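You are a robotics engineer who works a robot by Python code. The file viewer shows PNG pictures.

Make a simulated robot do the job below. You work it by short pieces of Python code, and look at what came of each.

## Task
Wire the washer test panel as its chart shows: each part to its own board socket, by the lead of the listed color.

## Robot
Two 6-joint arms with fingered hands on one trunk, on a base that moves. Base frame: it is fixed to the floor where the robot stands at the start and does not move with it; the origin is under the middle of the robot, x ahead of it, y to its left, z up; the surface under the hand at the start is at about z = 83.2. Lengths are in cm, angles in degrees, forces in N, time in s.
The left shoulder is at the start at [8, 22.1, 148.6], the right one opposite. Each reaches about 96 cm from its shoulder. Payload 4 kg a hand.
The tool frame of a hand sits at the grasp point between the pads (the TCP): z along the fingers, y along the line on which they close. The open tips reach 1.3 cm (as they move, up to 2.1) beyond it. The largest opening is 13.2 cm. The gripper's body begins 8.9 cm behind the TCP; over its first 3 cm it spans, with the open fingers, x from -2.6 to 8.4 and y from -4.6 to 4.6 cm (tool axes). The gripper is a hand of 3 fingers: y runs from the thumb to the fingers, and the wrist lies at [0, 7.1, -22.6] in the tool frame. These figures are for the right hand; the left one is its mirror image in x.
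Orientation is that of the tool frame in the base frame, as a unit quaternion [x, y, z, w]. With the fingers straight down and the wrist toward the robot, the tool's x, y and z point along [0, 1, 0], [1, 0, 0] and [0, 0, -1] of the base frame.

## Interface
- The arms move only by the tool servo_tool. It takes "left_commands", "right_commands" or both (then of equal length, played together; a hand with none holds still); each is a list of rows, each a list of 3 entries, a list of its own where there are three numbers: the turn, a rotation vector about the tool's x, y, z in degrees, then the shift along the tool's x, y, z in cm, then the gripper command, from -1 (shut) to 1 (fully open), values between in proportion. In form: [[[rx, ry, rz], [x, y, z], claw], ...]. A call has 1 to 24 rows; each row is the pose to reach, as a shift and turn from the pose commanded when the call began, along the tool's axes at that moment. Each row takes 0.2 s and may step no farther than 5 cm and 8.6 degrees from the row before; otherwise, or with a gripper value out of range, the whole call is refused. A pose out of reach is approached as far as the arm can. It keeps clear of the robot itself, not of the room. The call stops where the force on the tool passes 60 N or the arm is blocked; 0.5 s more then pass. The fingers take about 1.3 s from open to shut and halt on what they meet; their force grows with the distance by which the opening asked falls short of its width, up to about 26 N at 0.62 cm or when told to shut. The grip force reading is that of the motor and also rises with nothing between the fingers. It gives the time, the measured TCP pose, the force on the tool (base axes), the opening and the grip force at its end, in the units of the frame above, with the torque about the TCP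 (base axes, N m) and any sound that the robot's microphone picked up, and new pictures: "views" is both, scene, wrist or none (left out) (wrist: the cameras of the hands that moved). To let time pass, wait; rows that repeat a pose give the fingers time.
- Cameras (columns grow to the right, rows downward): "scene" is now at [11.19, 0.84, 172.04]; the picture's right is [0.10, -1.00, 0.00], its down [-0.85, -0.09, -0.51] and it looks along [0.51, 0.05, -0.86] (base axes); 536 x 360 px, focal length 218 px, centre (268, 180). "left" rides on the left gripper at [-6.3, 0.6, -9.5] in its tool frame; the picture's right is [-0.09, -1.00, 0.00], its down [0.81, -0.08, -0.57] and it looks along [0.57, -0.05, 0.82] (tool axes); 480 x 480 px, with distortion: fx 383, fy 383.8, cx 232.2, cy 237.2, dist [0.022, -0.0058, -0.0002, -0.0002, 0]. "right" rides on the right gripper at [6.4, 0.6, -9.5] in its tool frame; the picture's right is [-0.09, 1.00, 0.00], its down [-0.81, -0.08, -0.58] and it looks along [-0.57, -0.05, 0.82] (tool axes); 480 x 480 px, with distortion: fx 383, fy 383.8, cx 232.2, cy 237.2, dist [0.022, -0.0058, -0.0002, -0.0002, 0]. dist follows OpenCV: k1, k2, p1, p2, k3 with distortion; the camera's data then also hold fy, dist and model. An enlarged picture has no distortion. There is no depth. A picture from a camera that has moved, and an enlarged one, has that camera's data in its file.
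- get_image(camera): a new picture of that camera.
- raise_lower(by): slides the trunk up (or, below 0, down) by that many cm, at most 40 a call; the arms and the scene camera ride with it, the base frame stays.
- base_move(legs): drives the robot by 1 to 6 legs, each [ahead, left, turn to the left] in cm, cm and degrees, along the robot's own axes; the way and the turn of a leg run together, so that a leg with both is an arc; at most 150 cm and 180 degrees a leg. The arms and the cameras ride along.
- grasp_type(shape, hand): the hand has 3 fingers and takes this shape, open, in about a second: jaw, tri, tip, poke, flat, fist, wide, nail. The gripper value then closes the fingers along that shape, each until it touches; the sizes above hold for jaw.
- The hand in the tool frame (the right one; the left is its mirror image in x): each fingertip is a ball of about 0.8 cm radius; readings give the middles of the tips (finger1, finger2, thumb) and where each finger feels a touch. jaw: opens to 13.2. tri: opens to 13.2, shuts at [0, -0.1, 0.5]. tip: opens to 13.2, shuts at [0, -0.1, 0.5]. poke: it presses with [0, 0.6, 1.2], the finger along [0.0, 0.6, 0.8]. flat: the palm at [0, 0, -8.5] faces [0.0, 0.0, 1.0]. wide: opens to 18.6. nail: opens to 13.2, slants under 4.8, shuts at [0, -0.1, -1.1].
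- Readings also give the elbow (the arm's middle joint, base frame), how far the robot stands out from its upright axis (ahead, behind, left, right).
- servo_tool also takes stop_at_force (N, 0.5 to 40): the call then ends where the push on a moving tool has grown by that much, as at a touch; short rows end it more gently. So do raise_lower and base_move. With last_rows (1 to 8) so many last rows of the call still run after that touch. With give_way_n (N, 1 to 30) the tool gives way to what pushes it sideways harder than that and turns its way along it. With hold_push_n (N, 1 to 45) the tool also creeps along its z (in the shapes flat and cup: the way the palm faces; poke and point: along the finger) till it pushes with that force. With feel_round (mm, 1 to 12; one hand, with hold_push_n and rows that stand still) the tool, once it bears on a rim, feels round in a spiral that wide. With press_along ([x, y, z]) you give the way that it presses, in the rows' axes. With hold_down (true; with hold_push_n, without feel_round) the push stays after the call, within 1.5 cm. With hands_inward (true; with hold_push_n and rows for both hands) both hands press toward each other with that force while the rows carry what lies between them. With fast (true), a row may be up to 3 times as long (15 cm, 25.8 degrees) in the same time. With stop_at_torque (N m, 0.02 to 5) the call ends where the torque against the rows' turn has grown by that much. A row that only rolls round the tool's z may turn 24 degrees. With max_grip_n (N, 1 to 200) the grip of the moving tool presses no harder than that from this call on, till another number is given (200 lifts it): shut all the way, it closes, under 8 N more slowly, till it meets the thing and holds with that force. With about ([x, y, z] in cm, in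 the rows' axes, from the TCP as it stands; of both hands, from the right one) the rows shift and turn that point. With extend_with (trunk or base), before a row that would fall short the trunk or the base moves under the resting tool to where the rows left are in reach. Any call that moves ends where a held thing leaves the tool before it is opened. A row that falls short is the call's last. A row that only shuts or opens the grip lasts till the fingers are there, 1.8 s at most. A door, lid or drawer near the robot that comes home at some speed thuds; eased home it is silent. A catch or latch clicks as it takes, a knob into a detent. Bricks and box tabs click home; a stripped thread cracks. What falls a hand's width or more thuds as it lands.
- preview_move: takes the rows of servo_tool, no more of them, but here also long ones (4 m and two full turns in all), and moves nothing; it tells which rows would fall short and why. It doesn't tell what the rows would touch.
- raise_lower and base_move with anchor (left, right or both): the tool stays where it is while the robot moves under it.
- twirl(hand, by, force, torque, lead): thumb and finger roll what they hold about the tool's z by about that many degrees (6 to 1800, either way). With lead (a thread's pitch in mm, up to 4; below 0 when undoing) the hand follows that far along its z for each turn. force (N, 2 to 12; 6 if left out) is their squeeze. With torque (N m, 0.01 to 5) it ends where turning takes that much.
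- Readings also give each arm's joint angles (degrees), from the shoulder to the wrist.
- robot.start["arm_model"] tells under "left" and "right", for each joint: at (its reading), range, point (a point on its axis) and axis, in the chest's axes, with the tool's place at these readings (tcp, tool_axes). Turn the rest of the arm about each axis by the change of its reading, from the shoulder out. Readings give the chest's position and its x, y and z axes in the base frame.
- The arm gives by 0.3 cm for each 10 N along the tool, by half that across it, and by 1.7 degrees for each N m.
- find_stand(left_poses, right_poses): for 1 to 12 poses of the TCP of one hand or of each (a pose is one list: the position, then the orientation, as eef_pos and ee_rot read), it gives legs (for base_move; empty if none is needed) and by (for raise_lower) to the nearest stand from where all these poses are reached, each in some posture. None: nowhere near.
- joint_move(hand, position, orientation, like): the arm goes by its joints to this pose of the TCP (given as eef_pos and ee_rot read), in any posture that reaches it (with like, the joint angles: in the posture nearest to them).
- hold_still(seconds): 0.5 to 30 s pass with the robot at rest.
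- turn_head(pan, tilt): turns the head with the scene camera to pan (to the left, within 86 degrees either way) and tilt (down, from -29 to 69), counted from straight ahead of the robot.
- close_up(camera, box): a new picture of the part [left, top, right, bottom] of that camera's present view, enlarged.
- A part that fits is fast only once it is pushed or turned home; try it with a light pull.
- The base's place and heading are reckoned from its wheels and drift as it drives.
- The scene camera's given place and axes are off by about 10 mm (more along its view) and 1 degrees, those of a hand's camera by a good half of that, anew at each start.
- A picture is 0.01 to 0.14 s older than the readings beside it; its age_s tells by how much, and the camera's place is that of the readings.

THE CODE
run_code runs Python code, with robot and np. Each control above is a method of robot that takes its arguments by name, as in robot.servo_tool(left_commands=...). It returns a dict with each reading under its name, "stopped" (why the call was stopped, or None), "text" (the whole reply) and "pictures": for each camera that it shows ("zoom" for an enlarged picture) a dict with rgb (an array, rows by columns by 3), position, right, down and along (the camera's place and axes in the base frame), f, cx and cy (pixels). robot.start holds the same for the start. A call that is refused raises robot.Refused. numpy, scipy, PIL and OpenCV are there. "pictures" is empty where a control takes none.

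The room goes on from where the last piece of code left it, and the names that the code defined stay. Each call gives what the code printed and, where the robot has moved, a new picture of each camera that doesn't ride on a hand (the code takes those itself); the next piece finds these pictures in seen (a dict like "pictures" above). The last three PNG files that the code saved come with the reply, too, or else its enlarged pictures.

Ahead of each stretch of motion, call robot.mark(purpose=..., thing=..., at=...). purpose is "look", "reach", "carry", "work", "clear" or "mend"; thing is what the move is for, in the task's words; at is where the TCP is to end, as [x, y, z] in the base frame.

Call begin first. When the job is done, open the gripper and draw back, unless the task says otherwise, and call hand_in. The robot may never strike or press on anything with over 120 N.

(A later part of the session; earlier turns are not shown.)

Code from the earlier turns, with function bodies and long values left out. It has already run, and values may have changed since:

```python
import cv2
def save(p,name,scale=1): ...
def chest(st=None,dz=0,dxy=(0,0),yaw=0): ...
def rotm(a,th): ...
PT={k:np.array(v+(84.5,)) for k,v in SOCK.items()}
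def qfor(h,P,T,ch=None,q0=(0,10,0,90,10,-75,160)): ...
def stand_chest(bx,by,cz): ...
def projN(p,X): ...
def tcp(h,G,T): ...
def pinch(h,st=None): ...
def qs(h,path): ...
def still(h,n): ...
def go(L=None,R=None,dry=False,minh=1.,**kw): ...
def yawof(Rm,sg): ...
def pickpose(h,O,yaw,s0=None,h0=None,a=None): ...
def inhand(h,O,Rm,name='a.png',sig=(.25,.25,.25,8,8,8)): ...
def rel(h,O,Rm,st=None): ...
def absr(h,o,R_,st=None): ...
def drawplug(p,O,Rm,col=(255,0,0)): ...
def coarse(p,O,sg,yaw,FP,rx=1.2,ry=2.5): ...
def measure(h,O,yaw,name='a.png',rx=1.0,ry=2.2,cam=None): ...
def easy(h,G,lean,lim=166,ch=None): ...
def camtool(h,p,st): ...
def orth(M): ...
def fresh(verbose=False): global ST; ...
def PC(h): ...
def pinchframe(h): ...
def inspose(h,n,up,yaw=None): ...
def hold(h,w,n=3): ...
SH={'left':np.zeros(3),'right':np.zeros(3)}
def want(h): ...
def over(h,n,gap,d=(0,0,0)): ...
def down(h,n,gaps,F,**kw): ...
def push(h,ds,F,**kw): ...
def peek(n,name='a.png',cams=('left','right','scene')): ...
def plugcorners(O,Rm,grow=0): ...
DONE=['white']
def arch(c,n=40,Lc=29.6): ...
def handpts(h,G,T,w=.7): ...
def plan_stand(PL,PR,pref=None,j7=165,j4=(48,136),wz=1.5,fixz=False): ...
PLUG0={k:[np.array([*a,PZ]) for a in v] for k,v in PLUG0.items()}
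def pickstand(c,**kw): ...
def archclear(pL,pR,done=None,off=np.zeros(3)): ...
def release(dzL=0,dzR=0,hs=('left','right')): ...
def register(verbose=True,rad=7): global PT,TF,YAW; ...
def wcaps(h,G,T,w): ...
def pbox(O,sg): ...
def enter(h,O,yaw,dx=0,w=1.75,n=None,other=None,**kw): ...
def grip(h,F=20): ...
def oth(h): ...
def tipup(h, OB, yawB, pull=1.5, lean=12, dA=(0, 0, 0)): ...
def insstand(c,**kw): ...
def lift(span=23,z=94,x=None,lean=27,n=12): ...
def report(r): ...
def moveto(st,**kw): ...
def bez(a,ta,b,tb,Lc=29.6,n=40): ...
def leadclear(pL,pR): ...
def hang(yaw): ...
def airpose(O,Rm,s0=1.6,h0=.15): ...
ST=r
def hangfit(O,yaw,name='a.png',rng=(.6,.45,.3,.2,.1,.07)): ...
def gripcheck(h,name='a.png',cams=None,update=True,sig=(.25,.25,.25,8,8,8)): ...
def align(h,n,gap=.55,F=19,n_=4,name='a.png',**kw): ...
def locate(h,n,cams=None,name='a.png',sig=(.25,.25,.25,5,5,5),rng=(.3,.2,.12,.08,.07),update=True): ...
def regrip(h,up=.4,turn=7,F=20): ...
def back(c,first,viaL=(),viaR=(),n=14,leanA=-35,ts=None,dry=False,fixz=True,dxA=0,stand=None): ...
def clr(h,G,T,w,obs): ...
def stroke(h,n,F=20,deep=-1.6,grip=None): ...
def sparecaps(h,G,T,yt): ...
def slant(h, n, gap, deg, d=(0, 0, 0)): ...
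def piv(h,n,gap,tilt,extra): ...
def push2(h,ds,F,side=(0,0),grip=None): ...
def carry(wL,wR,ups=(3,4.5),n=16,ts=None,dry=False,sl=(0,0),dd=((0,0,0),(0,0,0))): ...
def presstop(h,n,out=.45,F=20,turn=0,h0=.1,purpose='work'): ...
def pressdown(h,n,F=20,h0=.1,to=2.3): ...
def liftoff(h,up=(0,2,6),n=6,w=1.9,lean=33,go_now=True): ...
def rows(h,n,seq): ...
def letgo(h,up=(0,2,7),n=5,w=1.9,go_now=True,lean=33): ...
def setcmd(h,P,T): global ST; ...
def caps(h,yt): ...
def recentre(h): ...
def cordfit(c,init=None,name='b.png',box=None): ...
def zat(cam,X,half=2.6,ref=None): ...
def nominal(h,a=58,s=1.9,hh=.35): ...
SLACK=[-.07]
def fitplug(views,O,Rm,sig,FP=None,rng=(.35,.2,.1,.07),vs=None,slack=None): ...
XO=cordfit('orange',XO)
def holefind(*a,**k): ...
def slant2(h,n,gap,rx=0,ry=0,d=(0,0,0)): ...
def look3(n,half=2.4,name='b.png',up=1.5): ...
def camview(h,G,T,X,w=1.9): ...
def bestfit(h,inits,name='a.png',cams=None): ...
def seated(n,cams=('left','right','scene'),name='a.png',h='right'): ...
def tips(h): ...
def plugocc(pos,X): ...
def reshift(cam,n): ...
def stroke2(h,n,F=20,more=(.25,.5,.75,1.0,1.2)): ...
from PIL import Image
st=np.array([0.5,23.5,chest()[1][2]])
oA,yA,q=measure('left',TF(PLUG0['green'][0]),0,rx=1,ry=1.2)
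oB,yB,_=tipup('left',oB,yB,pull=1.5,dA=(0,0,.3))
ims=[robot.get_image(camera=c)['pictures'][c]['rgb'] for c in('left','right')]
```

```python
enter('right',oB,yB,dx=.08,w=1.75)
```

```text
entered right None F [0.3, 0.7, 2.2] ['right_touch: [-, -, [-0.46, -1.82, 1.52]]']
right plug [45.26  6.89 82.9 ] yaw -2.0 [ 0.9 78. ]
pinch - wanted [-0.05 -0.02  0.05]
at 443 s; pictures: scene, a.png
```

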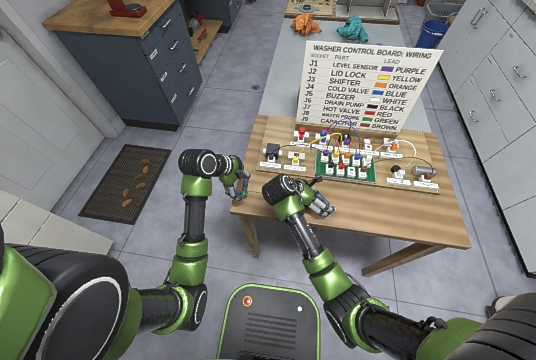

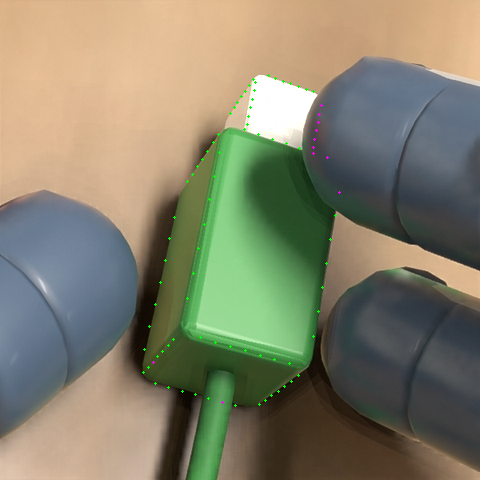

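```python
grip('right',10)
robot.mark(purpose='carry',thing='green lead to J8 and WATER PROBE',at=tcp('left',*inspose('left','J8',3)).tolist())
lift(span=21,z=97,x=49,n=14)
SLACK[0]=-.2
bestfit('left',[(57,1.9,.35),(60,2.0,.45)],name='a.png');bestfit('right',[(57,1.9,.35),(60,2.0,.45)],name='b.png')
z=robot.close_up(camera='scene',box=[240,110,440,245])['pictures']['zoom'];save(z,'c.png',2)
```

```text
grip right w 1.0 gf 10.0 [[1.22, 0.47, 0.28], [-1.21, 1.28, 0.49], [-0.03, -1.08, 0.2]] ['right_touch: [[0.65, 0.32, 1.14], [-0.84, 0.78, 0.42], [-0.34, -0.51, 0.28]]']
n=14 hands 6.9 chart 27.0 span 21.9-29.6 | left step [1.  2.4] J4 117..126 J6>-103 J7<166 | right step [1.2 7.9] J4 105..125 J6>-107 J7<166 
None {'left': (0.94, 10.0, [-0.1, 1.4, 1.6]), 'right': (1.03, 9.2, [-0.5, -0.3, -0.2])} []
left [40, 40] (0.9090909090909091, 44) tips [[0.95, 1.95, -0.57], [1.88, 0.49, 1.23], [1.87, 0.41, -1.38]] a 57.5 tilt [  4.3  -3.  -15.8]
right [35, 35] (0.9459459459459459, 37) tips [[0.86, 1.99, 0.51], [1.82, 0.49, -1.34], [1.88, 0.47, 1.31]] a 56.0 tilt [-6.7 -1.5 19.5]
at 448 s; pictures: scene, a.png, b.png, c.png
```

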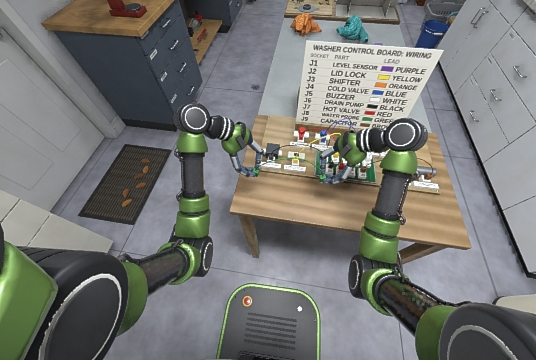

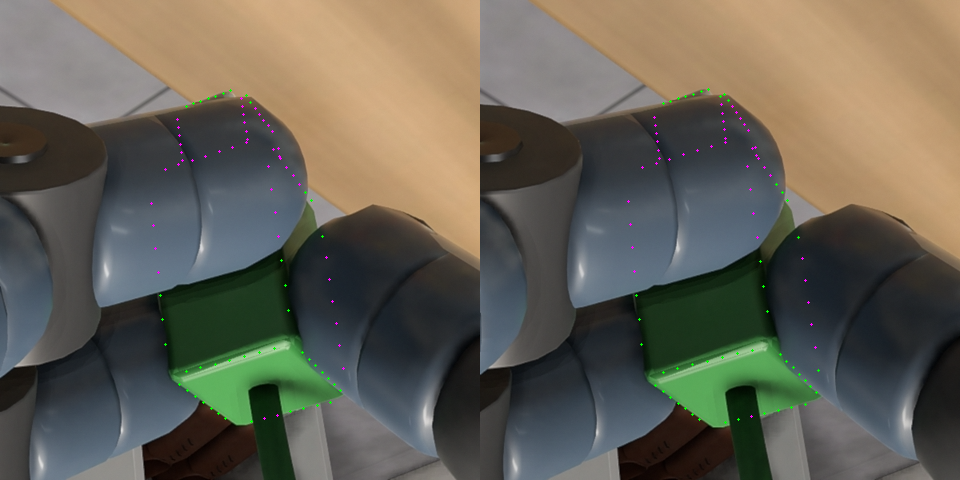

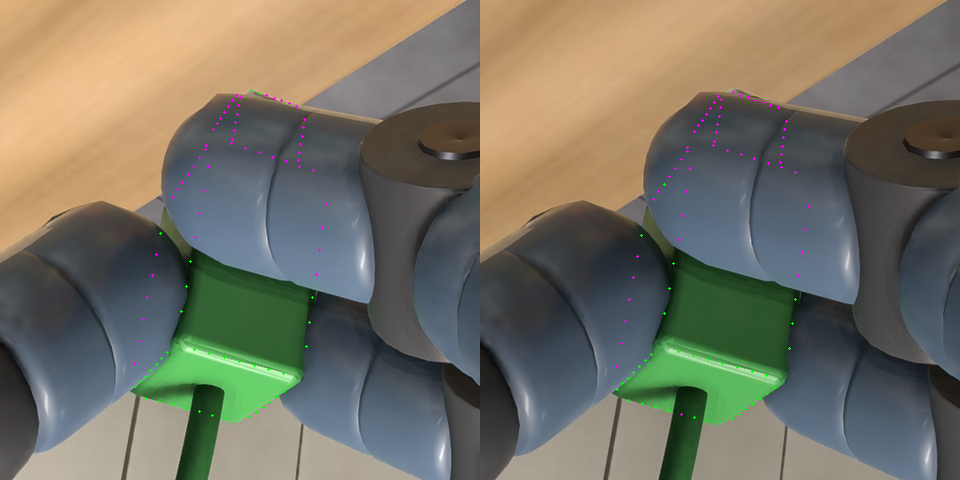

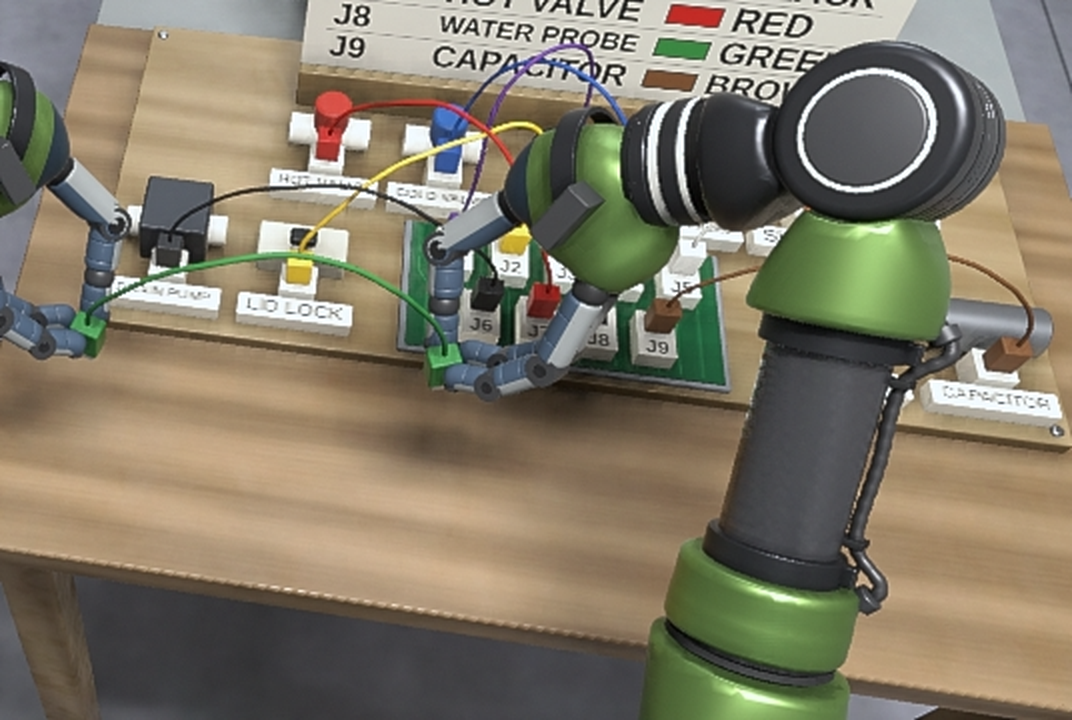

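```python
st=insstand('green',fixz=True)
b=ST['robot x, y, heading'];off=np.array([st[0]-b[0],st[1]-b[1],0])
for s in np.linspace(0,1,6): archclear(still('left',1),still('right',1),off=off*s)
print(pinch('left')+off,pinch('right')+off)
for h,n in(('left','J8'),('right','water')):
    G,T=inspose(h,n,0);X=handpts(h,G,T,.9)
    for c in DONE:
        A=arch(c) if c!='orange' else XO-XO[0]+PT['J3']+[0,0,2.4]
        d=(np.linalg.norm(A[:,None]-X[None,:,:3],axis=2)-X[:,3]-.15);i,j=np.unravel_index(d.argmin(),d.shape);print(h,c,d.min().round(1),A[i],X[j])
```

```text
stand [ -0.67  -7.1  130.69] J7 [161. 165. 159. 163.] J4 [88. 92. 56. 61.]
arches [('left', (9, None, None)), ('right', (9, None, None))]
arches [('left', (9, None, None)), ('right', (9, None, None))]
arches [('left', (9, None, None)), ('right', (np.float64(6.9), 'white', 0))]
arches [('left', (np.float64(8.5), 'black', 0)), ('right', (np.float64(6.3), 'white', 0))]
arches [('left', (np.float64(7.8), 'yellow', 0)), ('right', (np.float64(8.3), 'brown', 0))]
arches [('left', (np.float64(8.4), 'yellow', 0)), ('right', (9, None, None))]
[47.74  2.7  97.04] [ 47.73 -18.38  97.12]
left white 6.3 [66.11 -6.13 88.09] [63.01  0.46 88.28  0.89]
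left orange 1.1 [67.1   1.74 89.94] [65.35  1.56 91.79  1.35]
left yellow -0.6 [65.66  8.7  96.76] [62.52  7.53 96.91  3.8 ]
left blue 2.1 [66.49 -1.79 92.2 ] [65.35  1.56 91.79  1.35]
left purple 1.0 [66.79  9.62 91.7 ] [65.26 11.95 92.03  1.7 ]
left black 1.0 [61.34  9.38 91.89] [60.39  7.86 93.19  1.04]
left red -1.8 [64.02  7.48 95.37] [62.52  7.53 96.91  3.8 ]
left brown 3.5 [60.84 -3.96 88.09] [62.49  0.21 87.5   0.87]
right white 4.3 [66.1  -6.16 89.31] [70.36 -9.35 88.73  0.88]
right orange -0.2 [74.23 -7.44 86.7 ] [74.43 -7.68 87.5   0.87]
right yellow 13.5 [66.55  5.78 88.09] [71.61 -7.69 87.49  0.8 ]
right blue 6.8 [66.27 -2.16 88.09] [71.61 -7.69 87.49  0.8 ]
right purple 8.3 [73.27  1.59 88.09] [74.43 -7.68 87.5   0.87]
right black 17.8 [61.27  7.96 88.09] [71.61 -7.69 87.49  0.8 ]
right red 14.7 [61.11  3.97 88.09] [71.61 -7.69 87.49  0.8 ]
right brown 3.7 [ 60.47 -21.21  94.34] [ 56.1  -24.05 100.9    4.5 ]
at 448 s; pictures: none, as the robot has not moved
```

```python
print(SH)
zc=chest()[1][2]
for sx,sy in((-.7,-7.1),(1,-7),(2.5,-7),(1,-4),(2.5,-4),(1,-10),(2.5,-10)):
    ch=stand_chest(sx,sy,zc);o=[]
    for s in((3,10,0),(.25,10,0),(-.4,13,0),(-.6,4,23),(-.9,0,34)):
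        G,T=piv('left','J8',*s);q,e=qfor('left',tcp('left',G,T),T,ch);o.append((round(q[3]),round(q[5]),round(q[6])))
    o2=[]
    for G,T in(over('right','water',4),over('right','water',-.9),(np.array([70,-10,103.]),inspose('right','water',0)[1])):
        q,e=qfor('right',tcp('right',G,T),T,ch);o2.append((round(q[3]),round(q[5]),round(q[6])))
    print(sx,sy,o,'|',o2)
# which sign makes the left hand more upright?
for s in((0,0,0),(0,10,0),(0,0,34)):
    G,T=piv('left','J8',*s);print(s,G,T[:,2])
G,T=piv('right','water',0,-10,0);print(T[:,2],piv('right','water',0,0,0)[1][:,2])
```

```text
{'left': array([-0.41, -0.16,  0.05]), 'right': array([-0.06, -0.08,  0.09]), 'scene': array([0.07, 0.01, 0.03])}
-0.7 -7.1 [(92, -84, 168), (89, -81, 165), (89, -81, 165), (90, -85, 166), (89, -87, 166)] | [(61, -64, 165), (54, -59, 159), (81, -77, 177)]
1 -7 [(96, -86, 169), (93, -82, 166), (93, -82, 166), (93, -87, 167), (92, -88, 166)] | [(67, -66, 167), (61, -60, 161), (86, -79, 179)]
2.5 -7 [(99, -86, 169), (97, -83, 167), (96, -83, 167), (97, -88, 167), (96, -89, 167)] | [(72, -67, 169), (66, -62, 163), (90, -80, 180)]
1 -4 [(95, -84, 171), (93, -80, 169), (92, -81, 169), (92, -85, 169), (91, -87, 169)] | [(68, -68, 165), (61, -63, 159), (86, -81, 177)]
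2.5 -4 [(99, -85, 172), (96, -81, 169), (96, -81, 170), (95, -86, 170), (94, -88, 170)] | [(72, -69, 167), (66, -64, 161), (90, -82, 178)]
1 -10 [(96, -87, 166), (93, -84, 164), (93, -84, 164), (94, -88, 164), (94, -89, 164)] | [(66, -63, 169), (60, -58, 163), (85, -77, 181)]
2.5 -10 [(99, -88, 167), (97, -85, 164), (97, -85, 164), (98, -89, 165), (97, -90, 164)] | [(71, -65, 170), (65, -59, 165), (89, -78, 182)]
(0, 0, 0) [61.41  0.54 88.36] [-0.15 -0.52 -0.84]
(0, 10, 0) [61.41  0.06 88.38] [-0.15 -0.36 -0.92]
(0, 0, 34) [61.41  0.54 88.36] [-0.15  0.04 -0.99]
[-0.08  0.4  -0.91] [-0.08  0.55 -0.83]
at 448 s; pictures: none, as the robot has not moved
```

```python
moveto([.5,-7.2])
try: register(rad=10)
except Exception as e: print('register',e)
SH['scene']=np.zeros(3)
print(PT['J8'],PT['water'],pinch('left'),pinch('right'),ST['left_gripper_width'],ST['right_gripper_width'])
bestfit('left',[(57,1.9,.35)],name=None);bestfit('right',[(57,1.9,.35)],name=None)
z=robot.close_up(camera='scene',box=[200,110,340,204])['pictures']['zoom'];save(z,'c.png',2)
ims=[robot.get_image(camera=c)['pictures'][c]['rgb'] for c in('left','right')]
Image.fromarray(np.hstack(ims)).save('a.png')
```

```text
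base [0.72, -7.5, -0.6] None
register need at least one array to concatenate
[60.98 -0.   85.64] [72.91 -7.34 85.64] [48.89  1.99 97.14] [ 49.19 -19.    97.02] 0.81 0.95
left [36] (0.8, 45) tips [[0.99, 1.98, -0.54], [1.88, 0.49, 1.25], [1.93, 0.45, -1.36]] a 57.6 tilt [  4.8  -1.7 -16.6]
right [35] (0.7608695652173914, 46) tips [[0.85, 1.99, 0.39], [1.88, 0.42, -1.35], [1.69, 0.28, 1.32]] a 57.2 tilt [-5.3 -1.7 19.5]
at 451 s; pictures: scene, c.png, a.png
```

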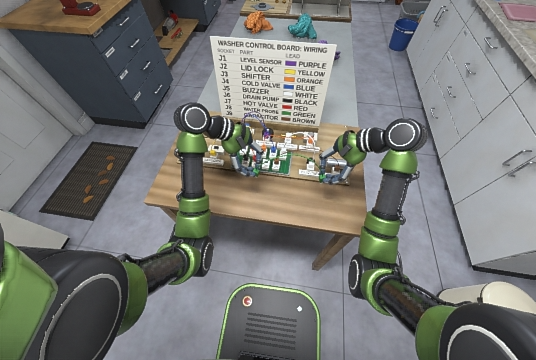

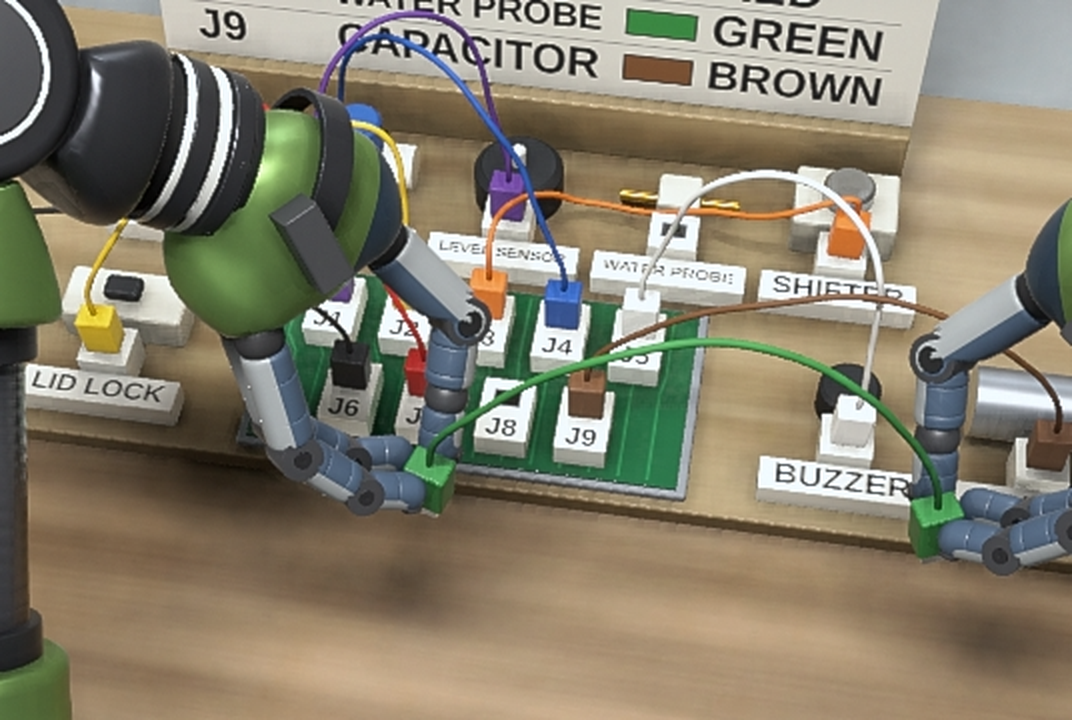

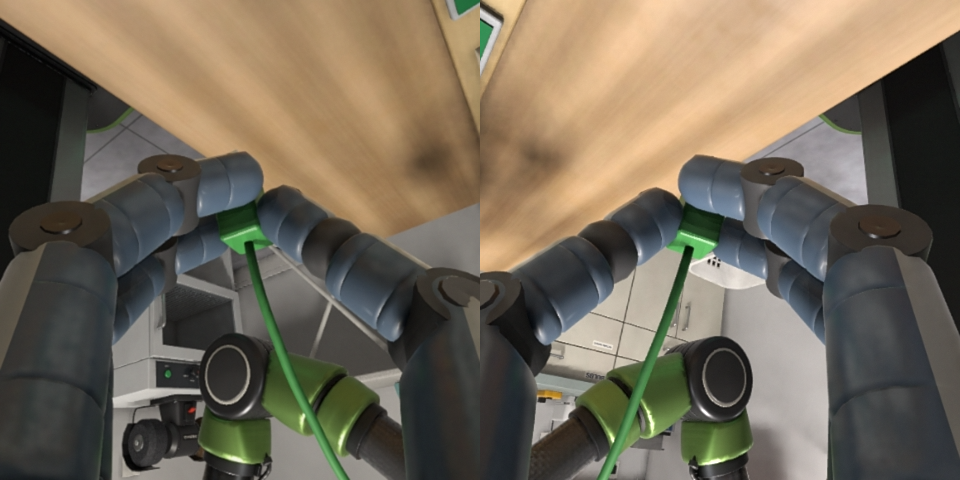

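```python
ref=robot.get_image(camera='scene')['pictures']['scene']
ov=[];ZZ={}
for n in('J8','water'):
    z=zat('scene',PT[n],half=3.5,ref=ref);ZZ[n]=z;im=np.asarray(z['rgb']).astype('uint8').copy();im=cv2.resize(im,None,fx=2,fy=2,interpolation=cv2.INTER_CUBIC)
    Rz=rotm([0,0,1],np.radians(YAW))
    pts=np.array([PT[n]+Rz@np.array([a*.55,b*.57,0]) for a,b in((1,1),(1,-1),(-1,-1),(-1,1))]);uv=projN(z,pts)*2+.5
    cv2.polylines(im,[uv.round().astype(np.int32)],True,(255,0,0),1);ov.append(im);print(n,uv.mean(0),im.shape)
Image.fromarray(np.hstack(ov)).save('a.png')
```

```text
J8 [543.68 370.79] (720, 1072, 3)
water [544.26 372.45] (720, 1072, 3)
at 451 s; pictures: none, as the robot has not moved
```

```python
import os;print(os.getcwd())
Image.fromarray(np.hstack([o[:,176:896] for o in ov])).save('b.png')
```

```text
/workdir/runs/start0
at 451 s; pictures: b.png
```

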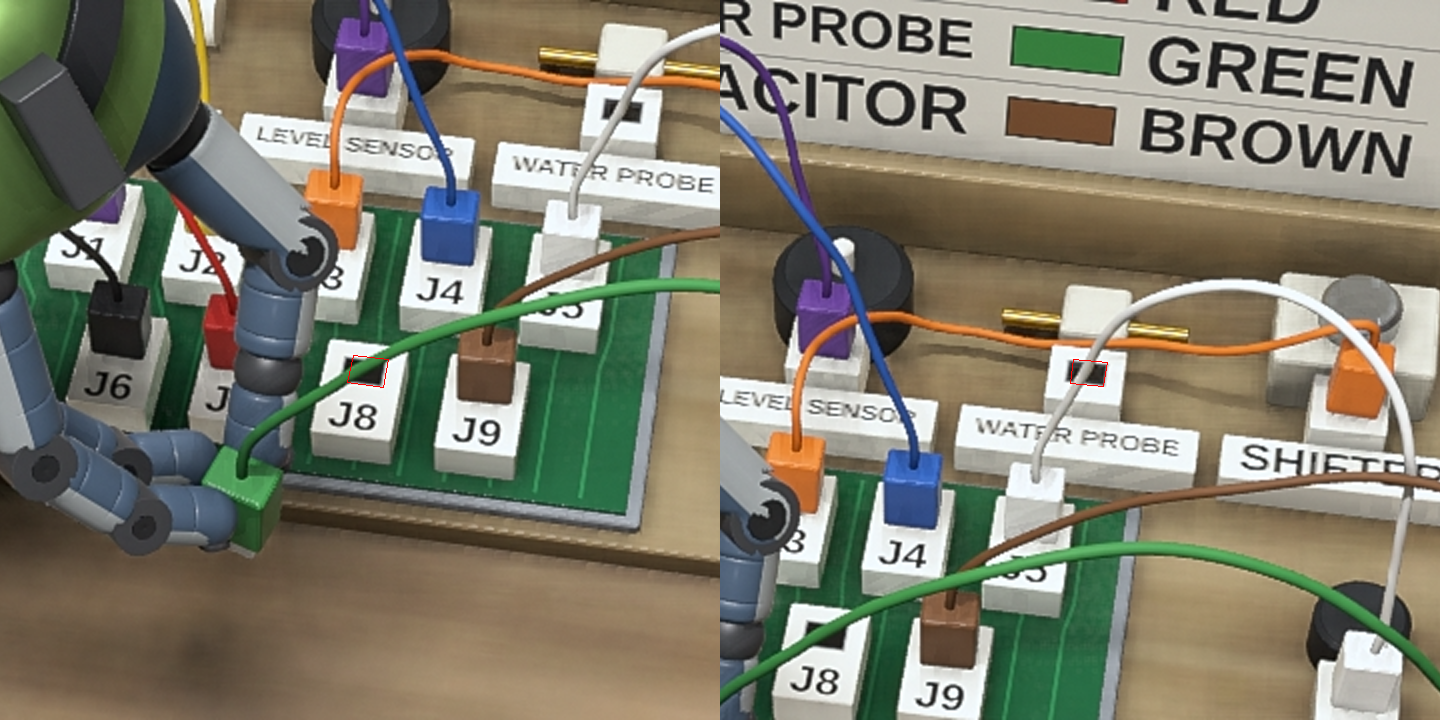

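```python
SH['left']=np.array([-.2,-.1,.05]);SH['right']=np.array([-.1,-.08,.09])
wL=[(51,2.0,100),(55,1.2,100.5),(59.5,0,97)];wR=[(54,-16,102.5),(64,-11.5,104.8),(72,-8.6,101)]
carry(wL,wR,ups=(3,4.5),n=20,ts=[.22,.5,.76,1],sl=(10,0),dd=((-.35,-.9,0),(-.5,0,0)),dry=True)
```

```text
arches [('left', (np.float64(-1.1), 'yellow', 19)), ('right', (np.float64(-0.8), 'orange', 18))]
lead 10br 10br 9br 8br 7wh 6wh 4wh 3wh 2wh 2wh 3wh 4wh 4or 3or 3or 2or 3or(under) 3or 3or 3or
n=20 hands 9.0 chart 6.2 span 14.5-21.2 | left step [1.6 3. ] J4 97..117 J6>-109 J7<168 | right step [2.4 4.6] J4 67..113 J6>-108 J7<167
at 451 s; pictures: none, as the robot has not moved
```

```python
_D=list(DONE);DONE.remove('orange')
try:
    wR=[(54,-16,103),(64,-11.5,105.5),(72,-8.4,101.5)]
    carry(wL,wR,ups=(3,4.5),n=20,ts=[.22,.5,.76,1],sl=(10,0),dd=((-.35,-.9,0),(-.5,0,0)))
finally: DONE[:]=_D
ims=[robot.get_image(camera=c)['pictures'][c]['rgb'] for c in('left','right')]
Image.fromarray(np.hstack(ims)).save('b.png')
z=robot.close_up(camera='scene',box=[220,110,340,190])['pictures']['zoom'];save(z,'c.png',2)
h='right';n='water'
locate(h,n,rng=(.3,.2,.12,.08,.07)); tips(h)
```

```text
arches [('left', (np.float64(-1.1), 'yellow', 19)), ('right', (np.float64(3.4), 'white', 8))]
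lead 10br 10br 9br 9br 7wh 6wh 5wh 3wh 3wh 3wh 3wh 4wh 5wh 6re 6re 5re 5br 4br 4br 3br(under)
n=20 hands 9.0 chart 6.2 span 14.5-21.2 | left step [1.6 3. ] J4 97..117 J6>-109 J7<168 | right step [2.5 4.6] J4 67..113 J6>-108 J7<167 
None {'left': (0.81, 9.9, [0.2, 0.5, 0.1]), 'right': (0.91, 9.8, [0.3, -0.5, 0.3])} []
right:water [-0.44 -0.16  0.05] 0.93 left: no hole scene: no hole
right water tip - hole [-0.81  0.2   3.88] tilt [2.5 1.8 1.3] vs expected [-0.18  0.06 -0.05] [  0.94 125.  ] voff [ 0.    0.    0.   -0.    0.1  -0.01]
tips [[1.02, 2.1, 0.51], [1.86, 0.44, -1.28], [1.82, 0.4, 1.39]] a 57.2 axis [-1.    0.04  0.  ]
at 455 s; pictures: scene, b.png, c.png, a.png
```

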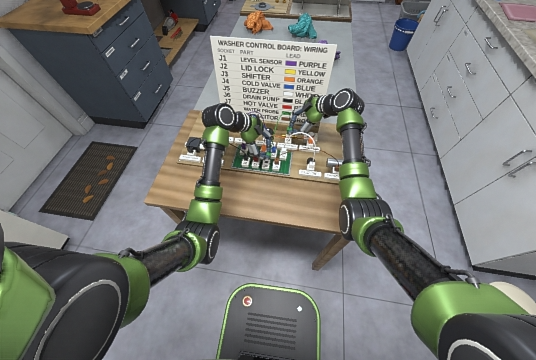

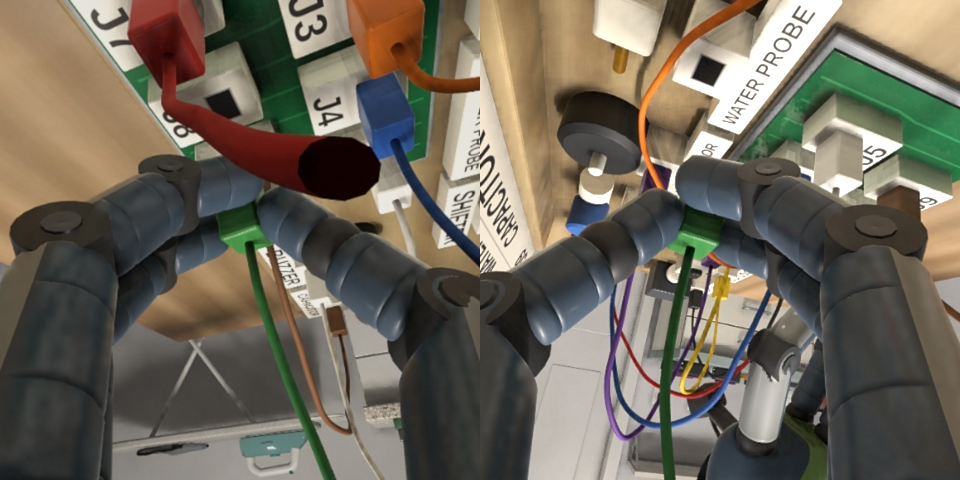

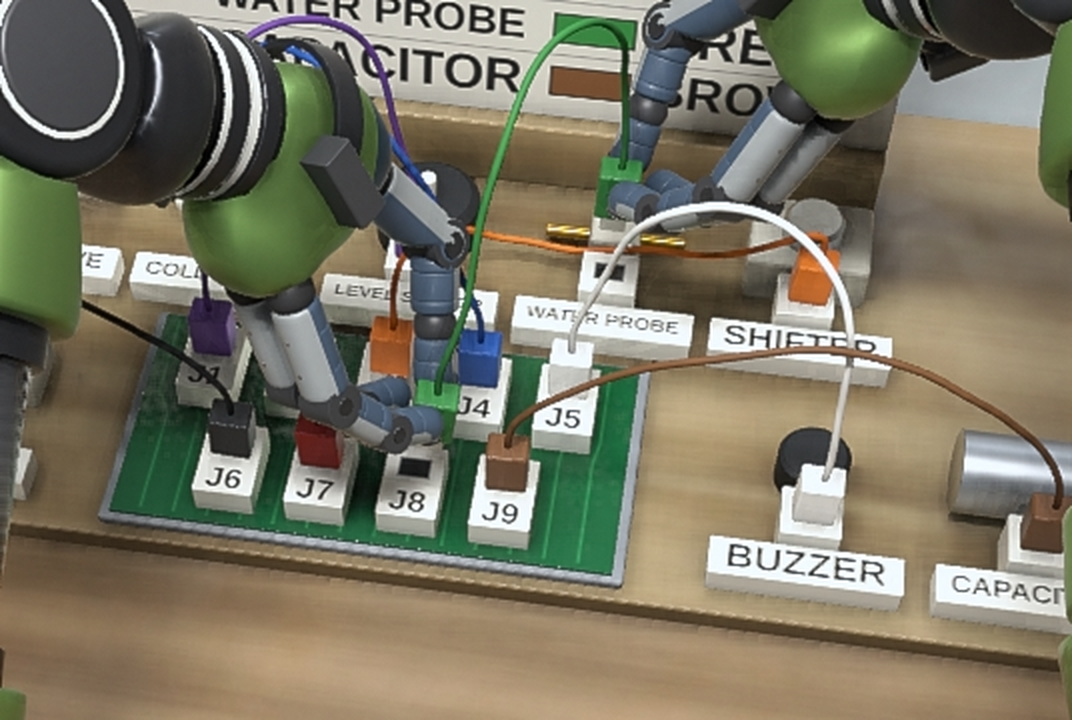

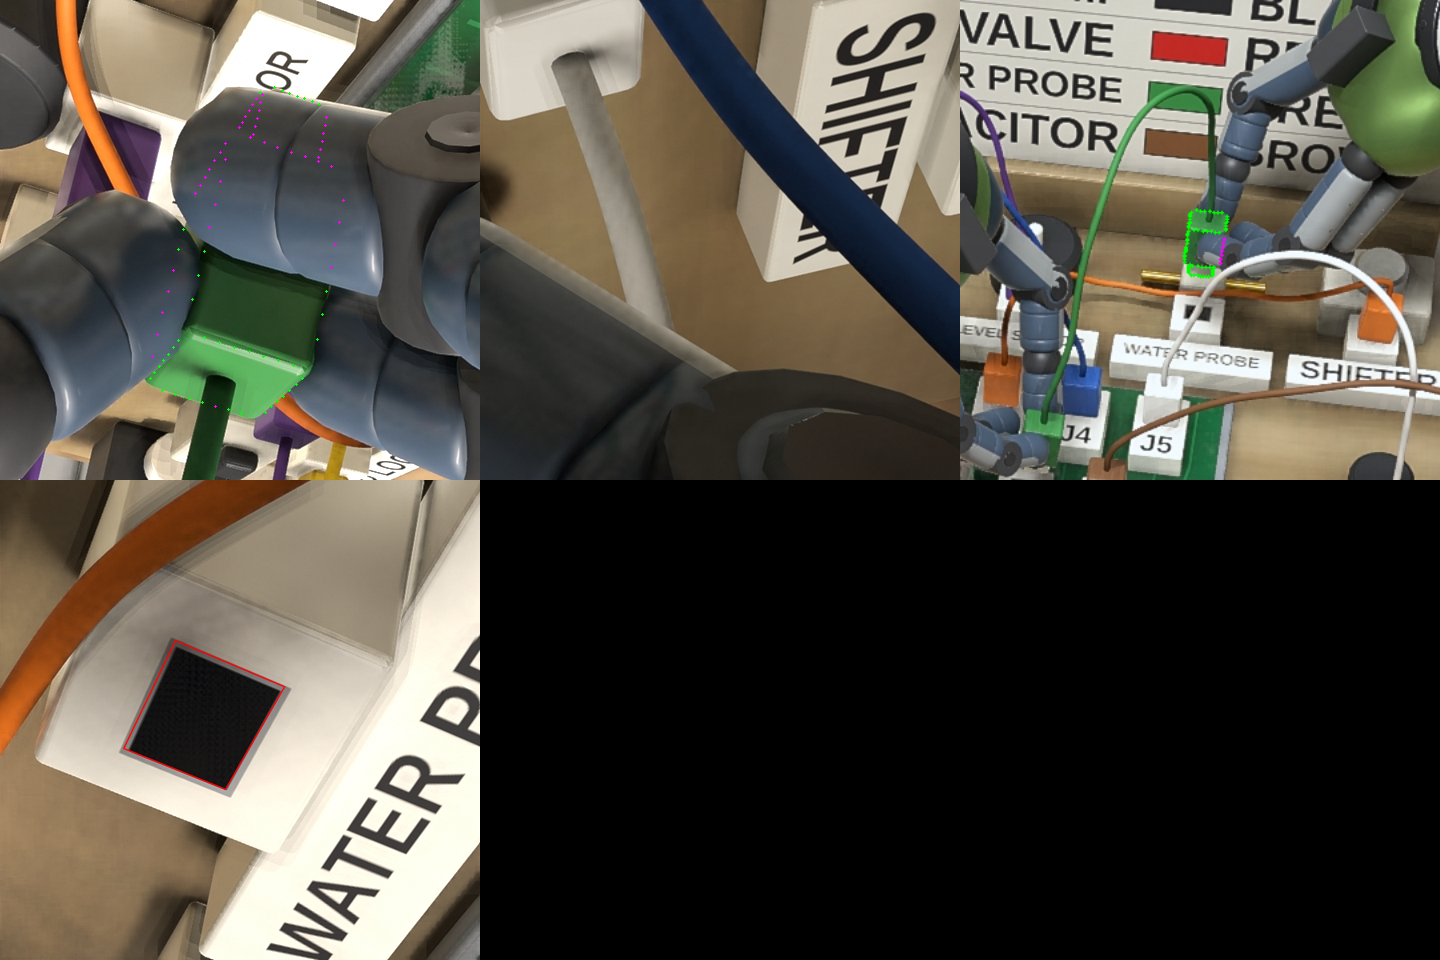

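```python
TRUST={'scene'}
align(h,n,gap=.55,F=10,n_=5); tips(h)
```

```text
None {'left': (0.81, 10.2, [-0.1, 0.0, 0.5]), 'right': (0.91, 10.4, [-0.8, 0.3, 0.2])} []
right: no hole left: no hole scene: no hole
right water tip - hole [-0.02 -0.15  0.58] tilt [-0.8 -1.7 -0.8] vs expected [-0.14 -0.06 -0.02] [  0.81 103.  ] voff [-0.18 -0.04 -0.    0.   -0.    0.  ]
tips [[0.99, 2.04, 0.73], [1.91, 0.42, -1.07], [1.81, 0.43, 1.56]] a 56.3 axis [-1.    0.06 -0.03]
at 457 s; pictures: scene, a.png
```

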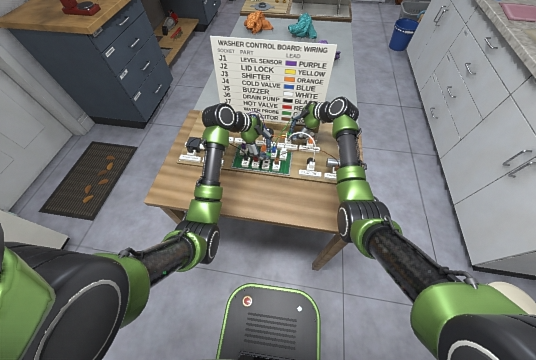

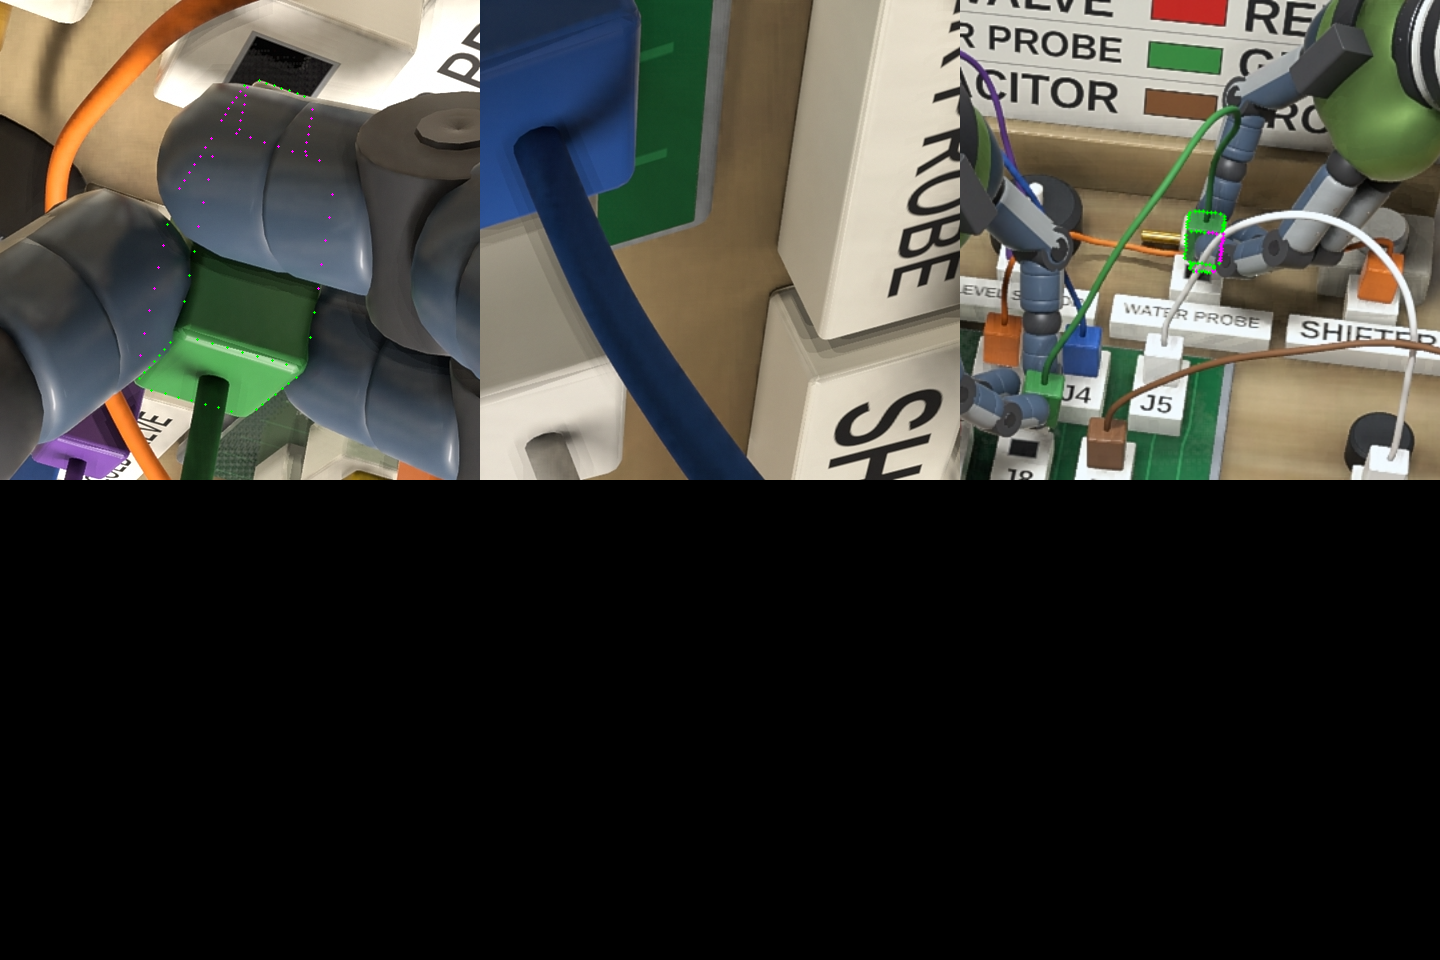

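```python
def holeov(cam,n,half=1.6,held=None):
    z=dict(zat(cam,PT[n]-SH[cam],half=half));z['position']=z['position']+SH[cam];im=cv2.resize(np.asarray(z['rgb']).astype('uint8'),None,fx=2,fy=2,interpolation=cv2.INTER_CUBIC)
    Rz=rotm([0,0,1],np.radians(YAW))
    for (ax,ay),col in(((.55,.57),(255,0,0)),):
        pts=np.array([PT[n]+Rz@np.array([a*ax,b*ay,0]) for a,b in((1,1),(1,-1),(-1,-1),(-1,1))]);uv=projN(z,pts)*2+.5
        cv2.polylines(im,[uv.round().astype(np.int32)],True,col,1)
    return im,z
print(SH)
im,z=holeov('right','water');Image.fromarray(im).save('b.png')
im2,z2=holeov('scene','water');Image.fromarray(im2).save('c.png')
```

```text
{'left': array([-0.2 , -0.1 ,  0.05]), 'right': array([-0.44, -0.16,  0.05]), 'scene': array([0., 0., 0.])}
at 457 s; pictures: b.png, c.png
```

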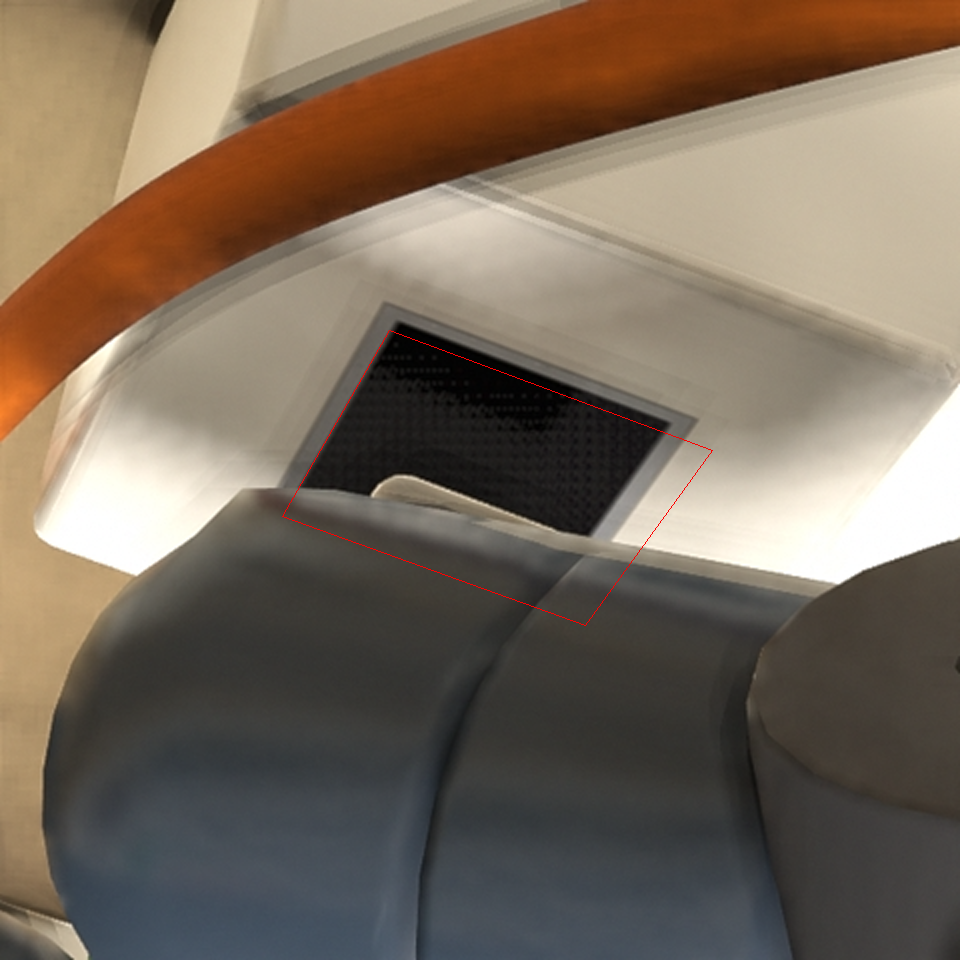

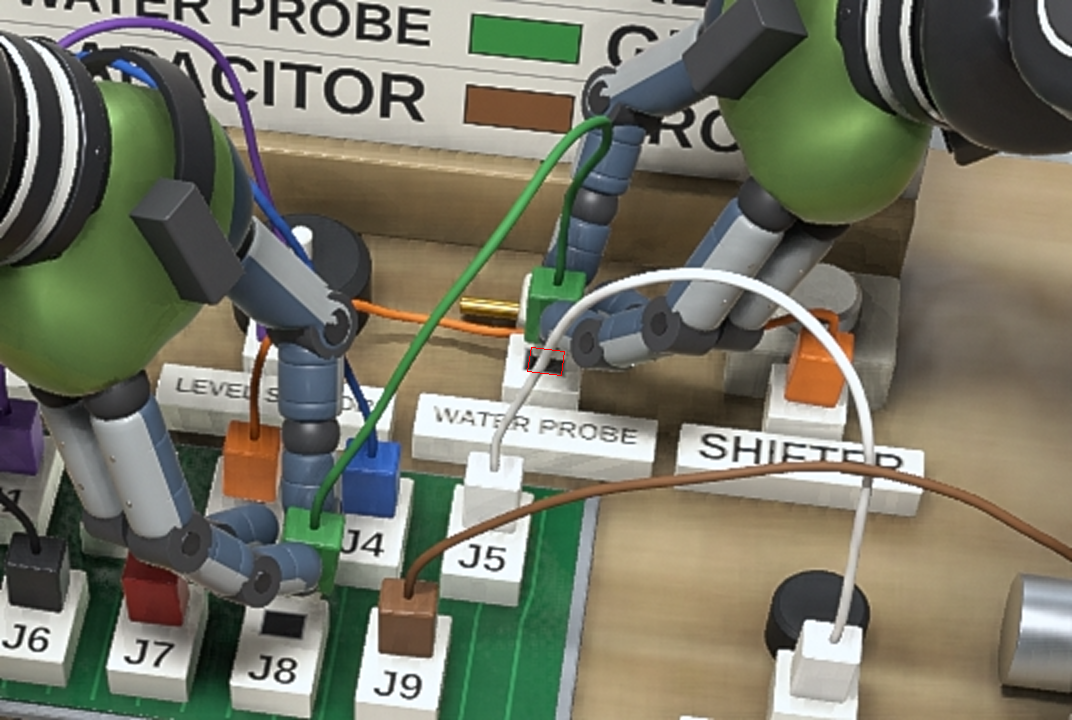

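```python
def onplane(z,uv,zz):
    d=z['along']+z['right']*(uv[0]-z['cx'])/z['f']+z['down']*(uv[1]-z['cy'])/z['f'];return z['position']+d*(zz-z['position'][2])/d[2]
a=onplane(z,((541-.5)/2,(361-.5)/2),85.64);b=onplane(z,((551-.5)/2,(391-.5)/2),85.64);print(a,b,b-a)
SH['right']=SH['right']+(b-a)*[1,.6,0]+[0,0,0]
reshift('scene','J8');print(SH)
TRUST={'scene','right'}
bestfit('right',[(57,1.9,.35)],name=None)
locate(h,n,rng=(.3,.2,.12,.08,.07)); tips(h)
im,z=holeov('right','water');im2,z2=holeov('scene','water');Image.fromarray(np.hstack([im[120:840,120:840],im2[:,176:896]])).save('b.png')
```

```text
[72.96 -8.03 85.64] [72.88 -7.91 85.64] [-0.08  0.13  0.  ]
scene J8 (array([ 0.05, -0.13,  0.02]), 0.854033934387022)
{'left': array([-0.2 , -0.1 ,  0.05]), 'right': array([-0.51, -0.09,  0.05]), 'scene': array([ 0.05, -0.13,  0.02])}
right [43] (0.9555555555555556, 45) tips [[0.98, 2.01, 0.54], [1.93, 0.41, -1.26], [1.76, 0.38, 1.37]] a 56.5 tilt [-0.3 -3.3 -1.7]
right: no hole left: no hole scene: no hole
right water tip - hole [ 0.07 -0.21  0.63] tilt [-0.1 -1.3 -0.7] vs expected [-0.07 -0.12  0.03] [  0.76 113.  ] voff [-0.02  0.01 -0.    0.    0.02  0.02]
tips [[0.97, 1.89, 0.53], [1.86, 0.26, -1.27], [1.78, 0.28, 1.37]] a 57.0 axis [-1.    0.06 -0.03]
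at 457 s; pictures: a.png, b.png
```

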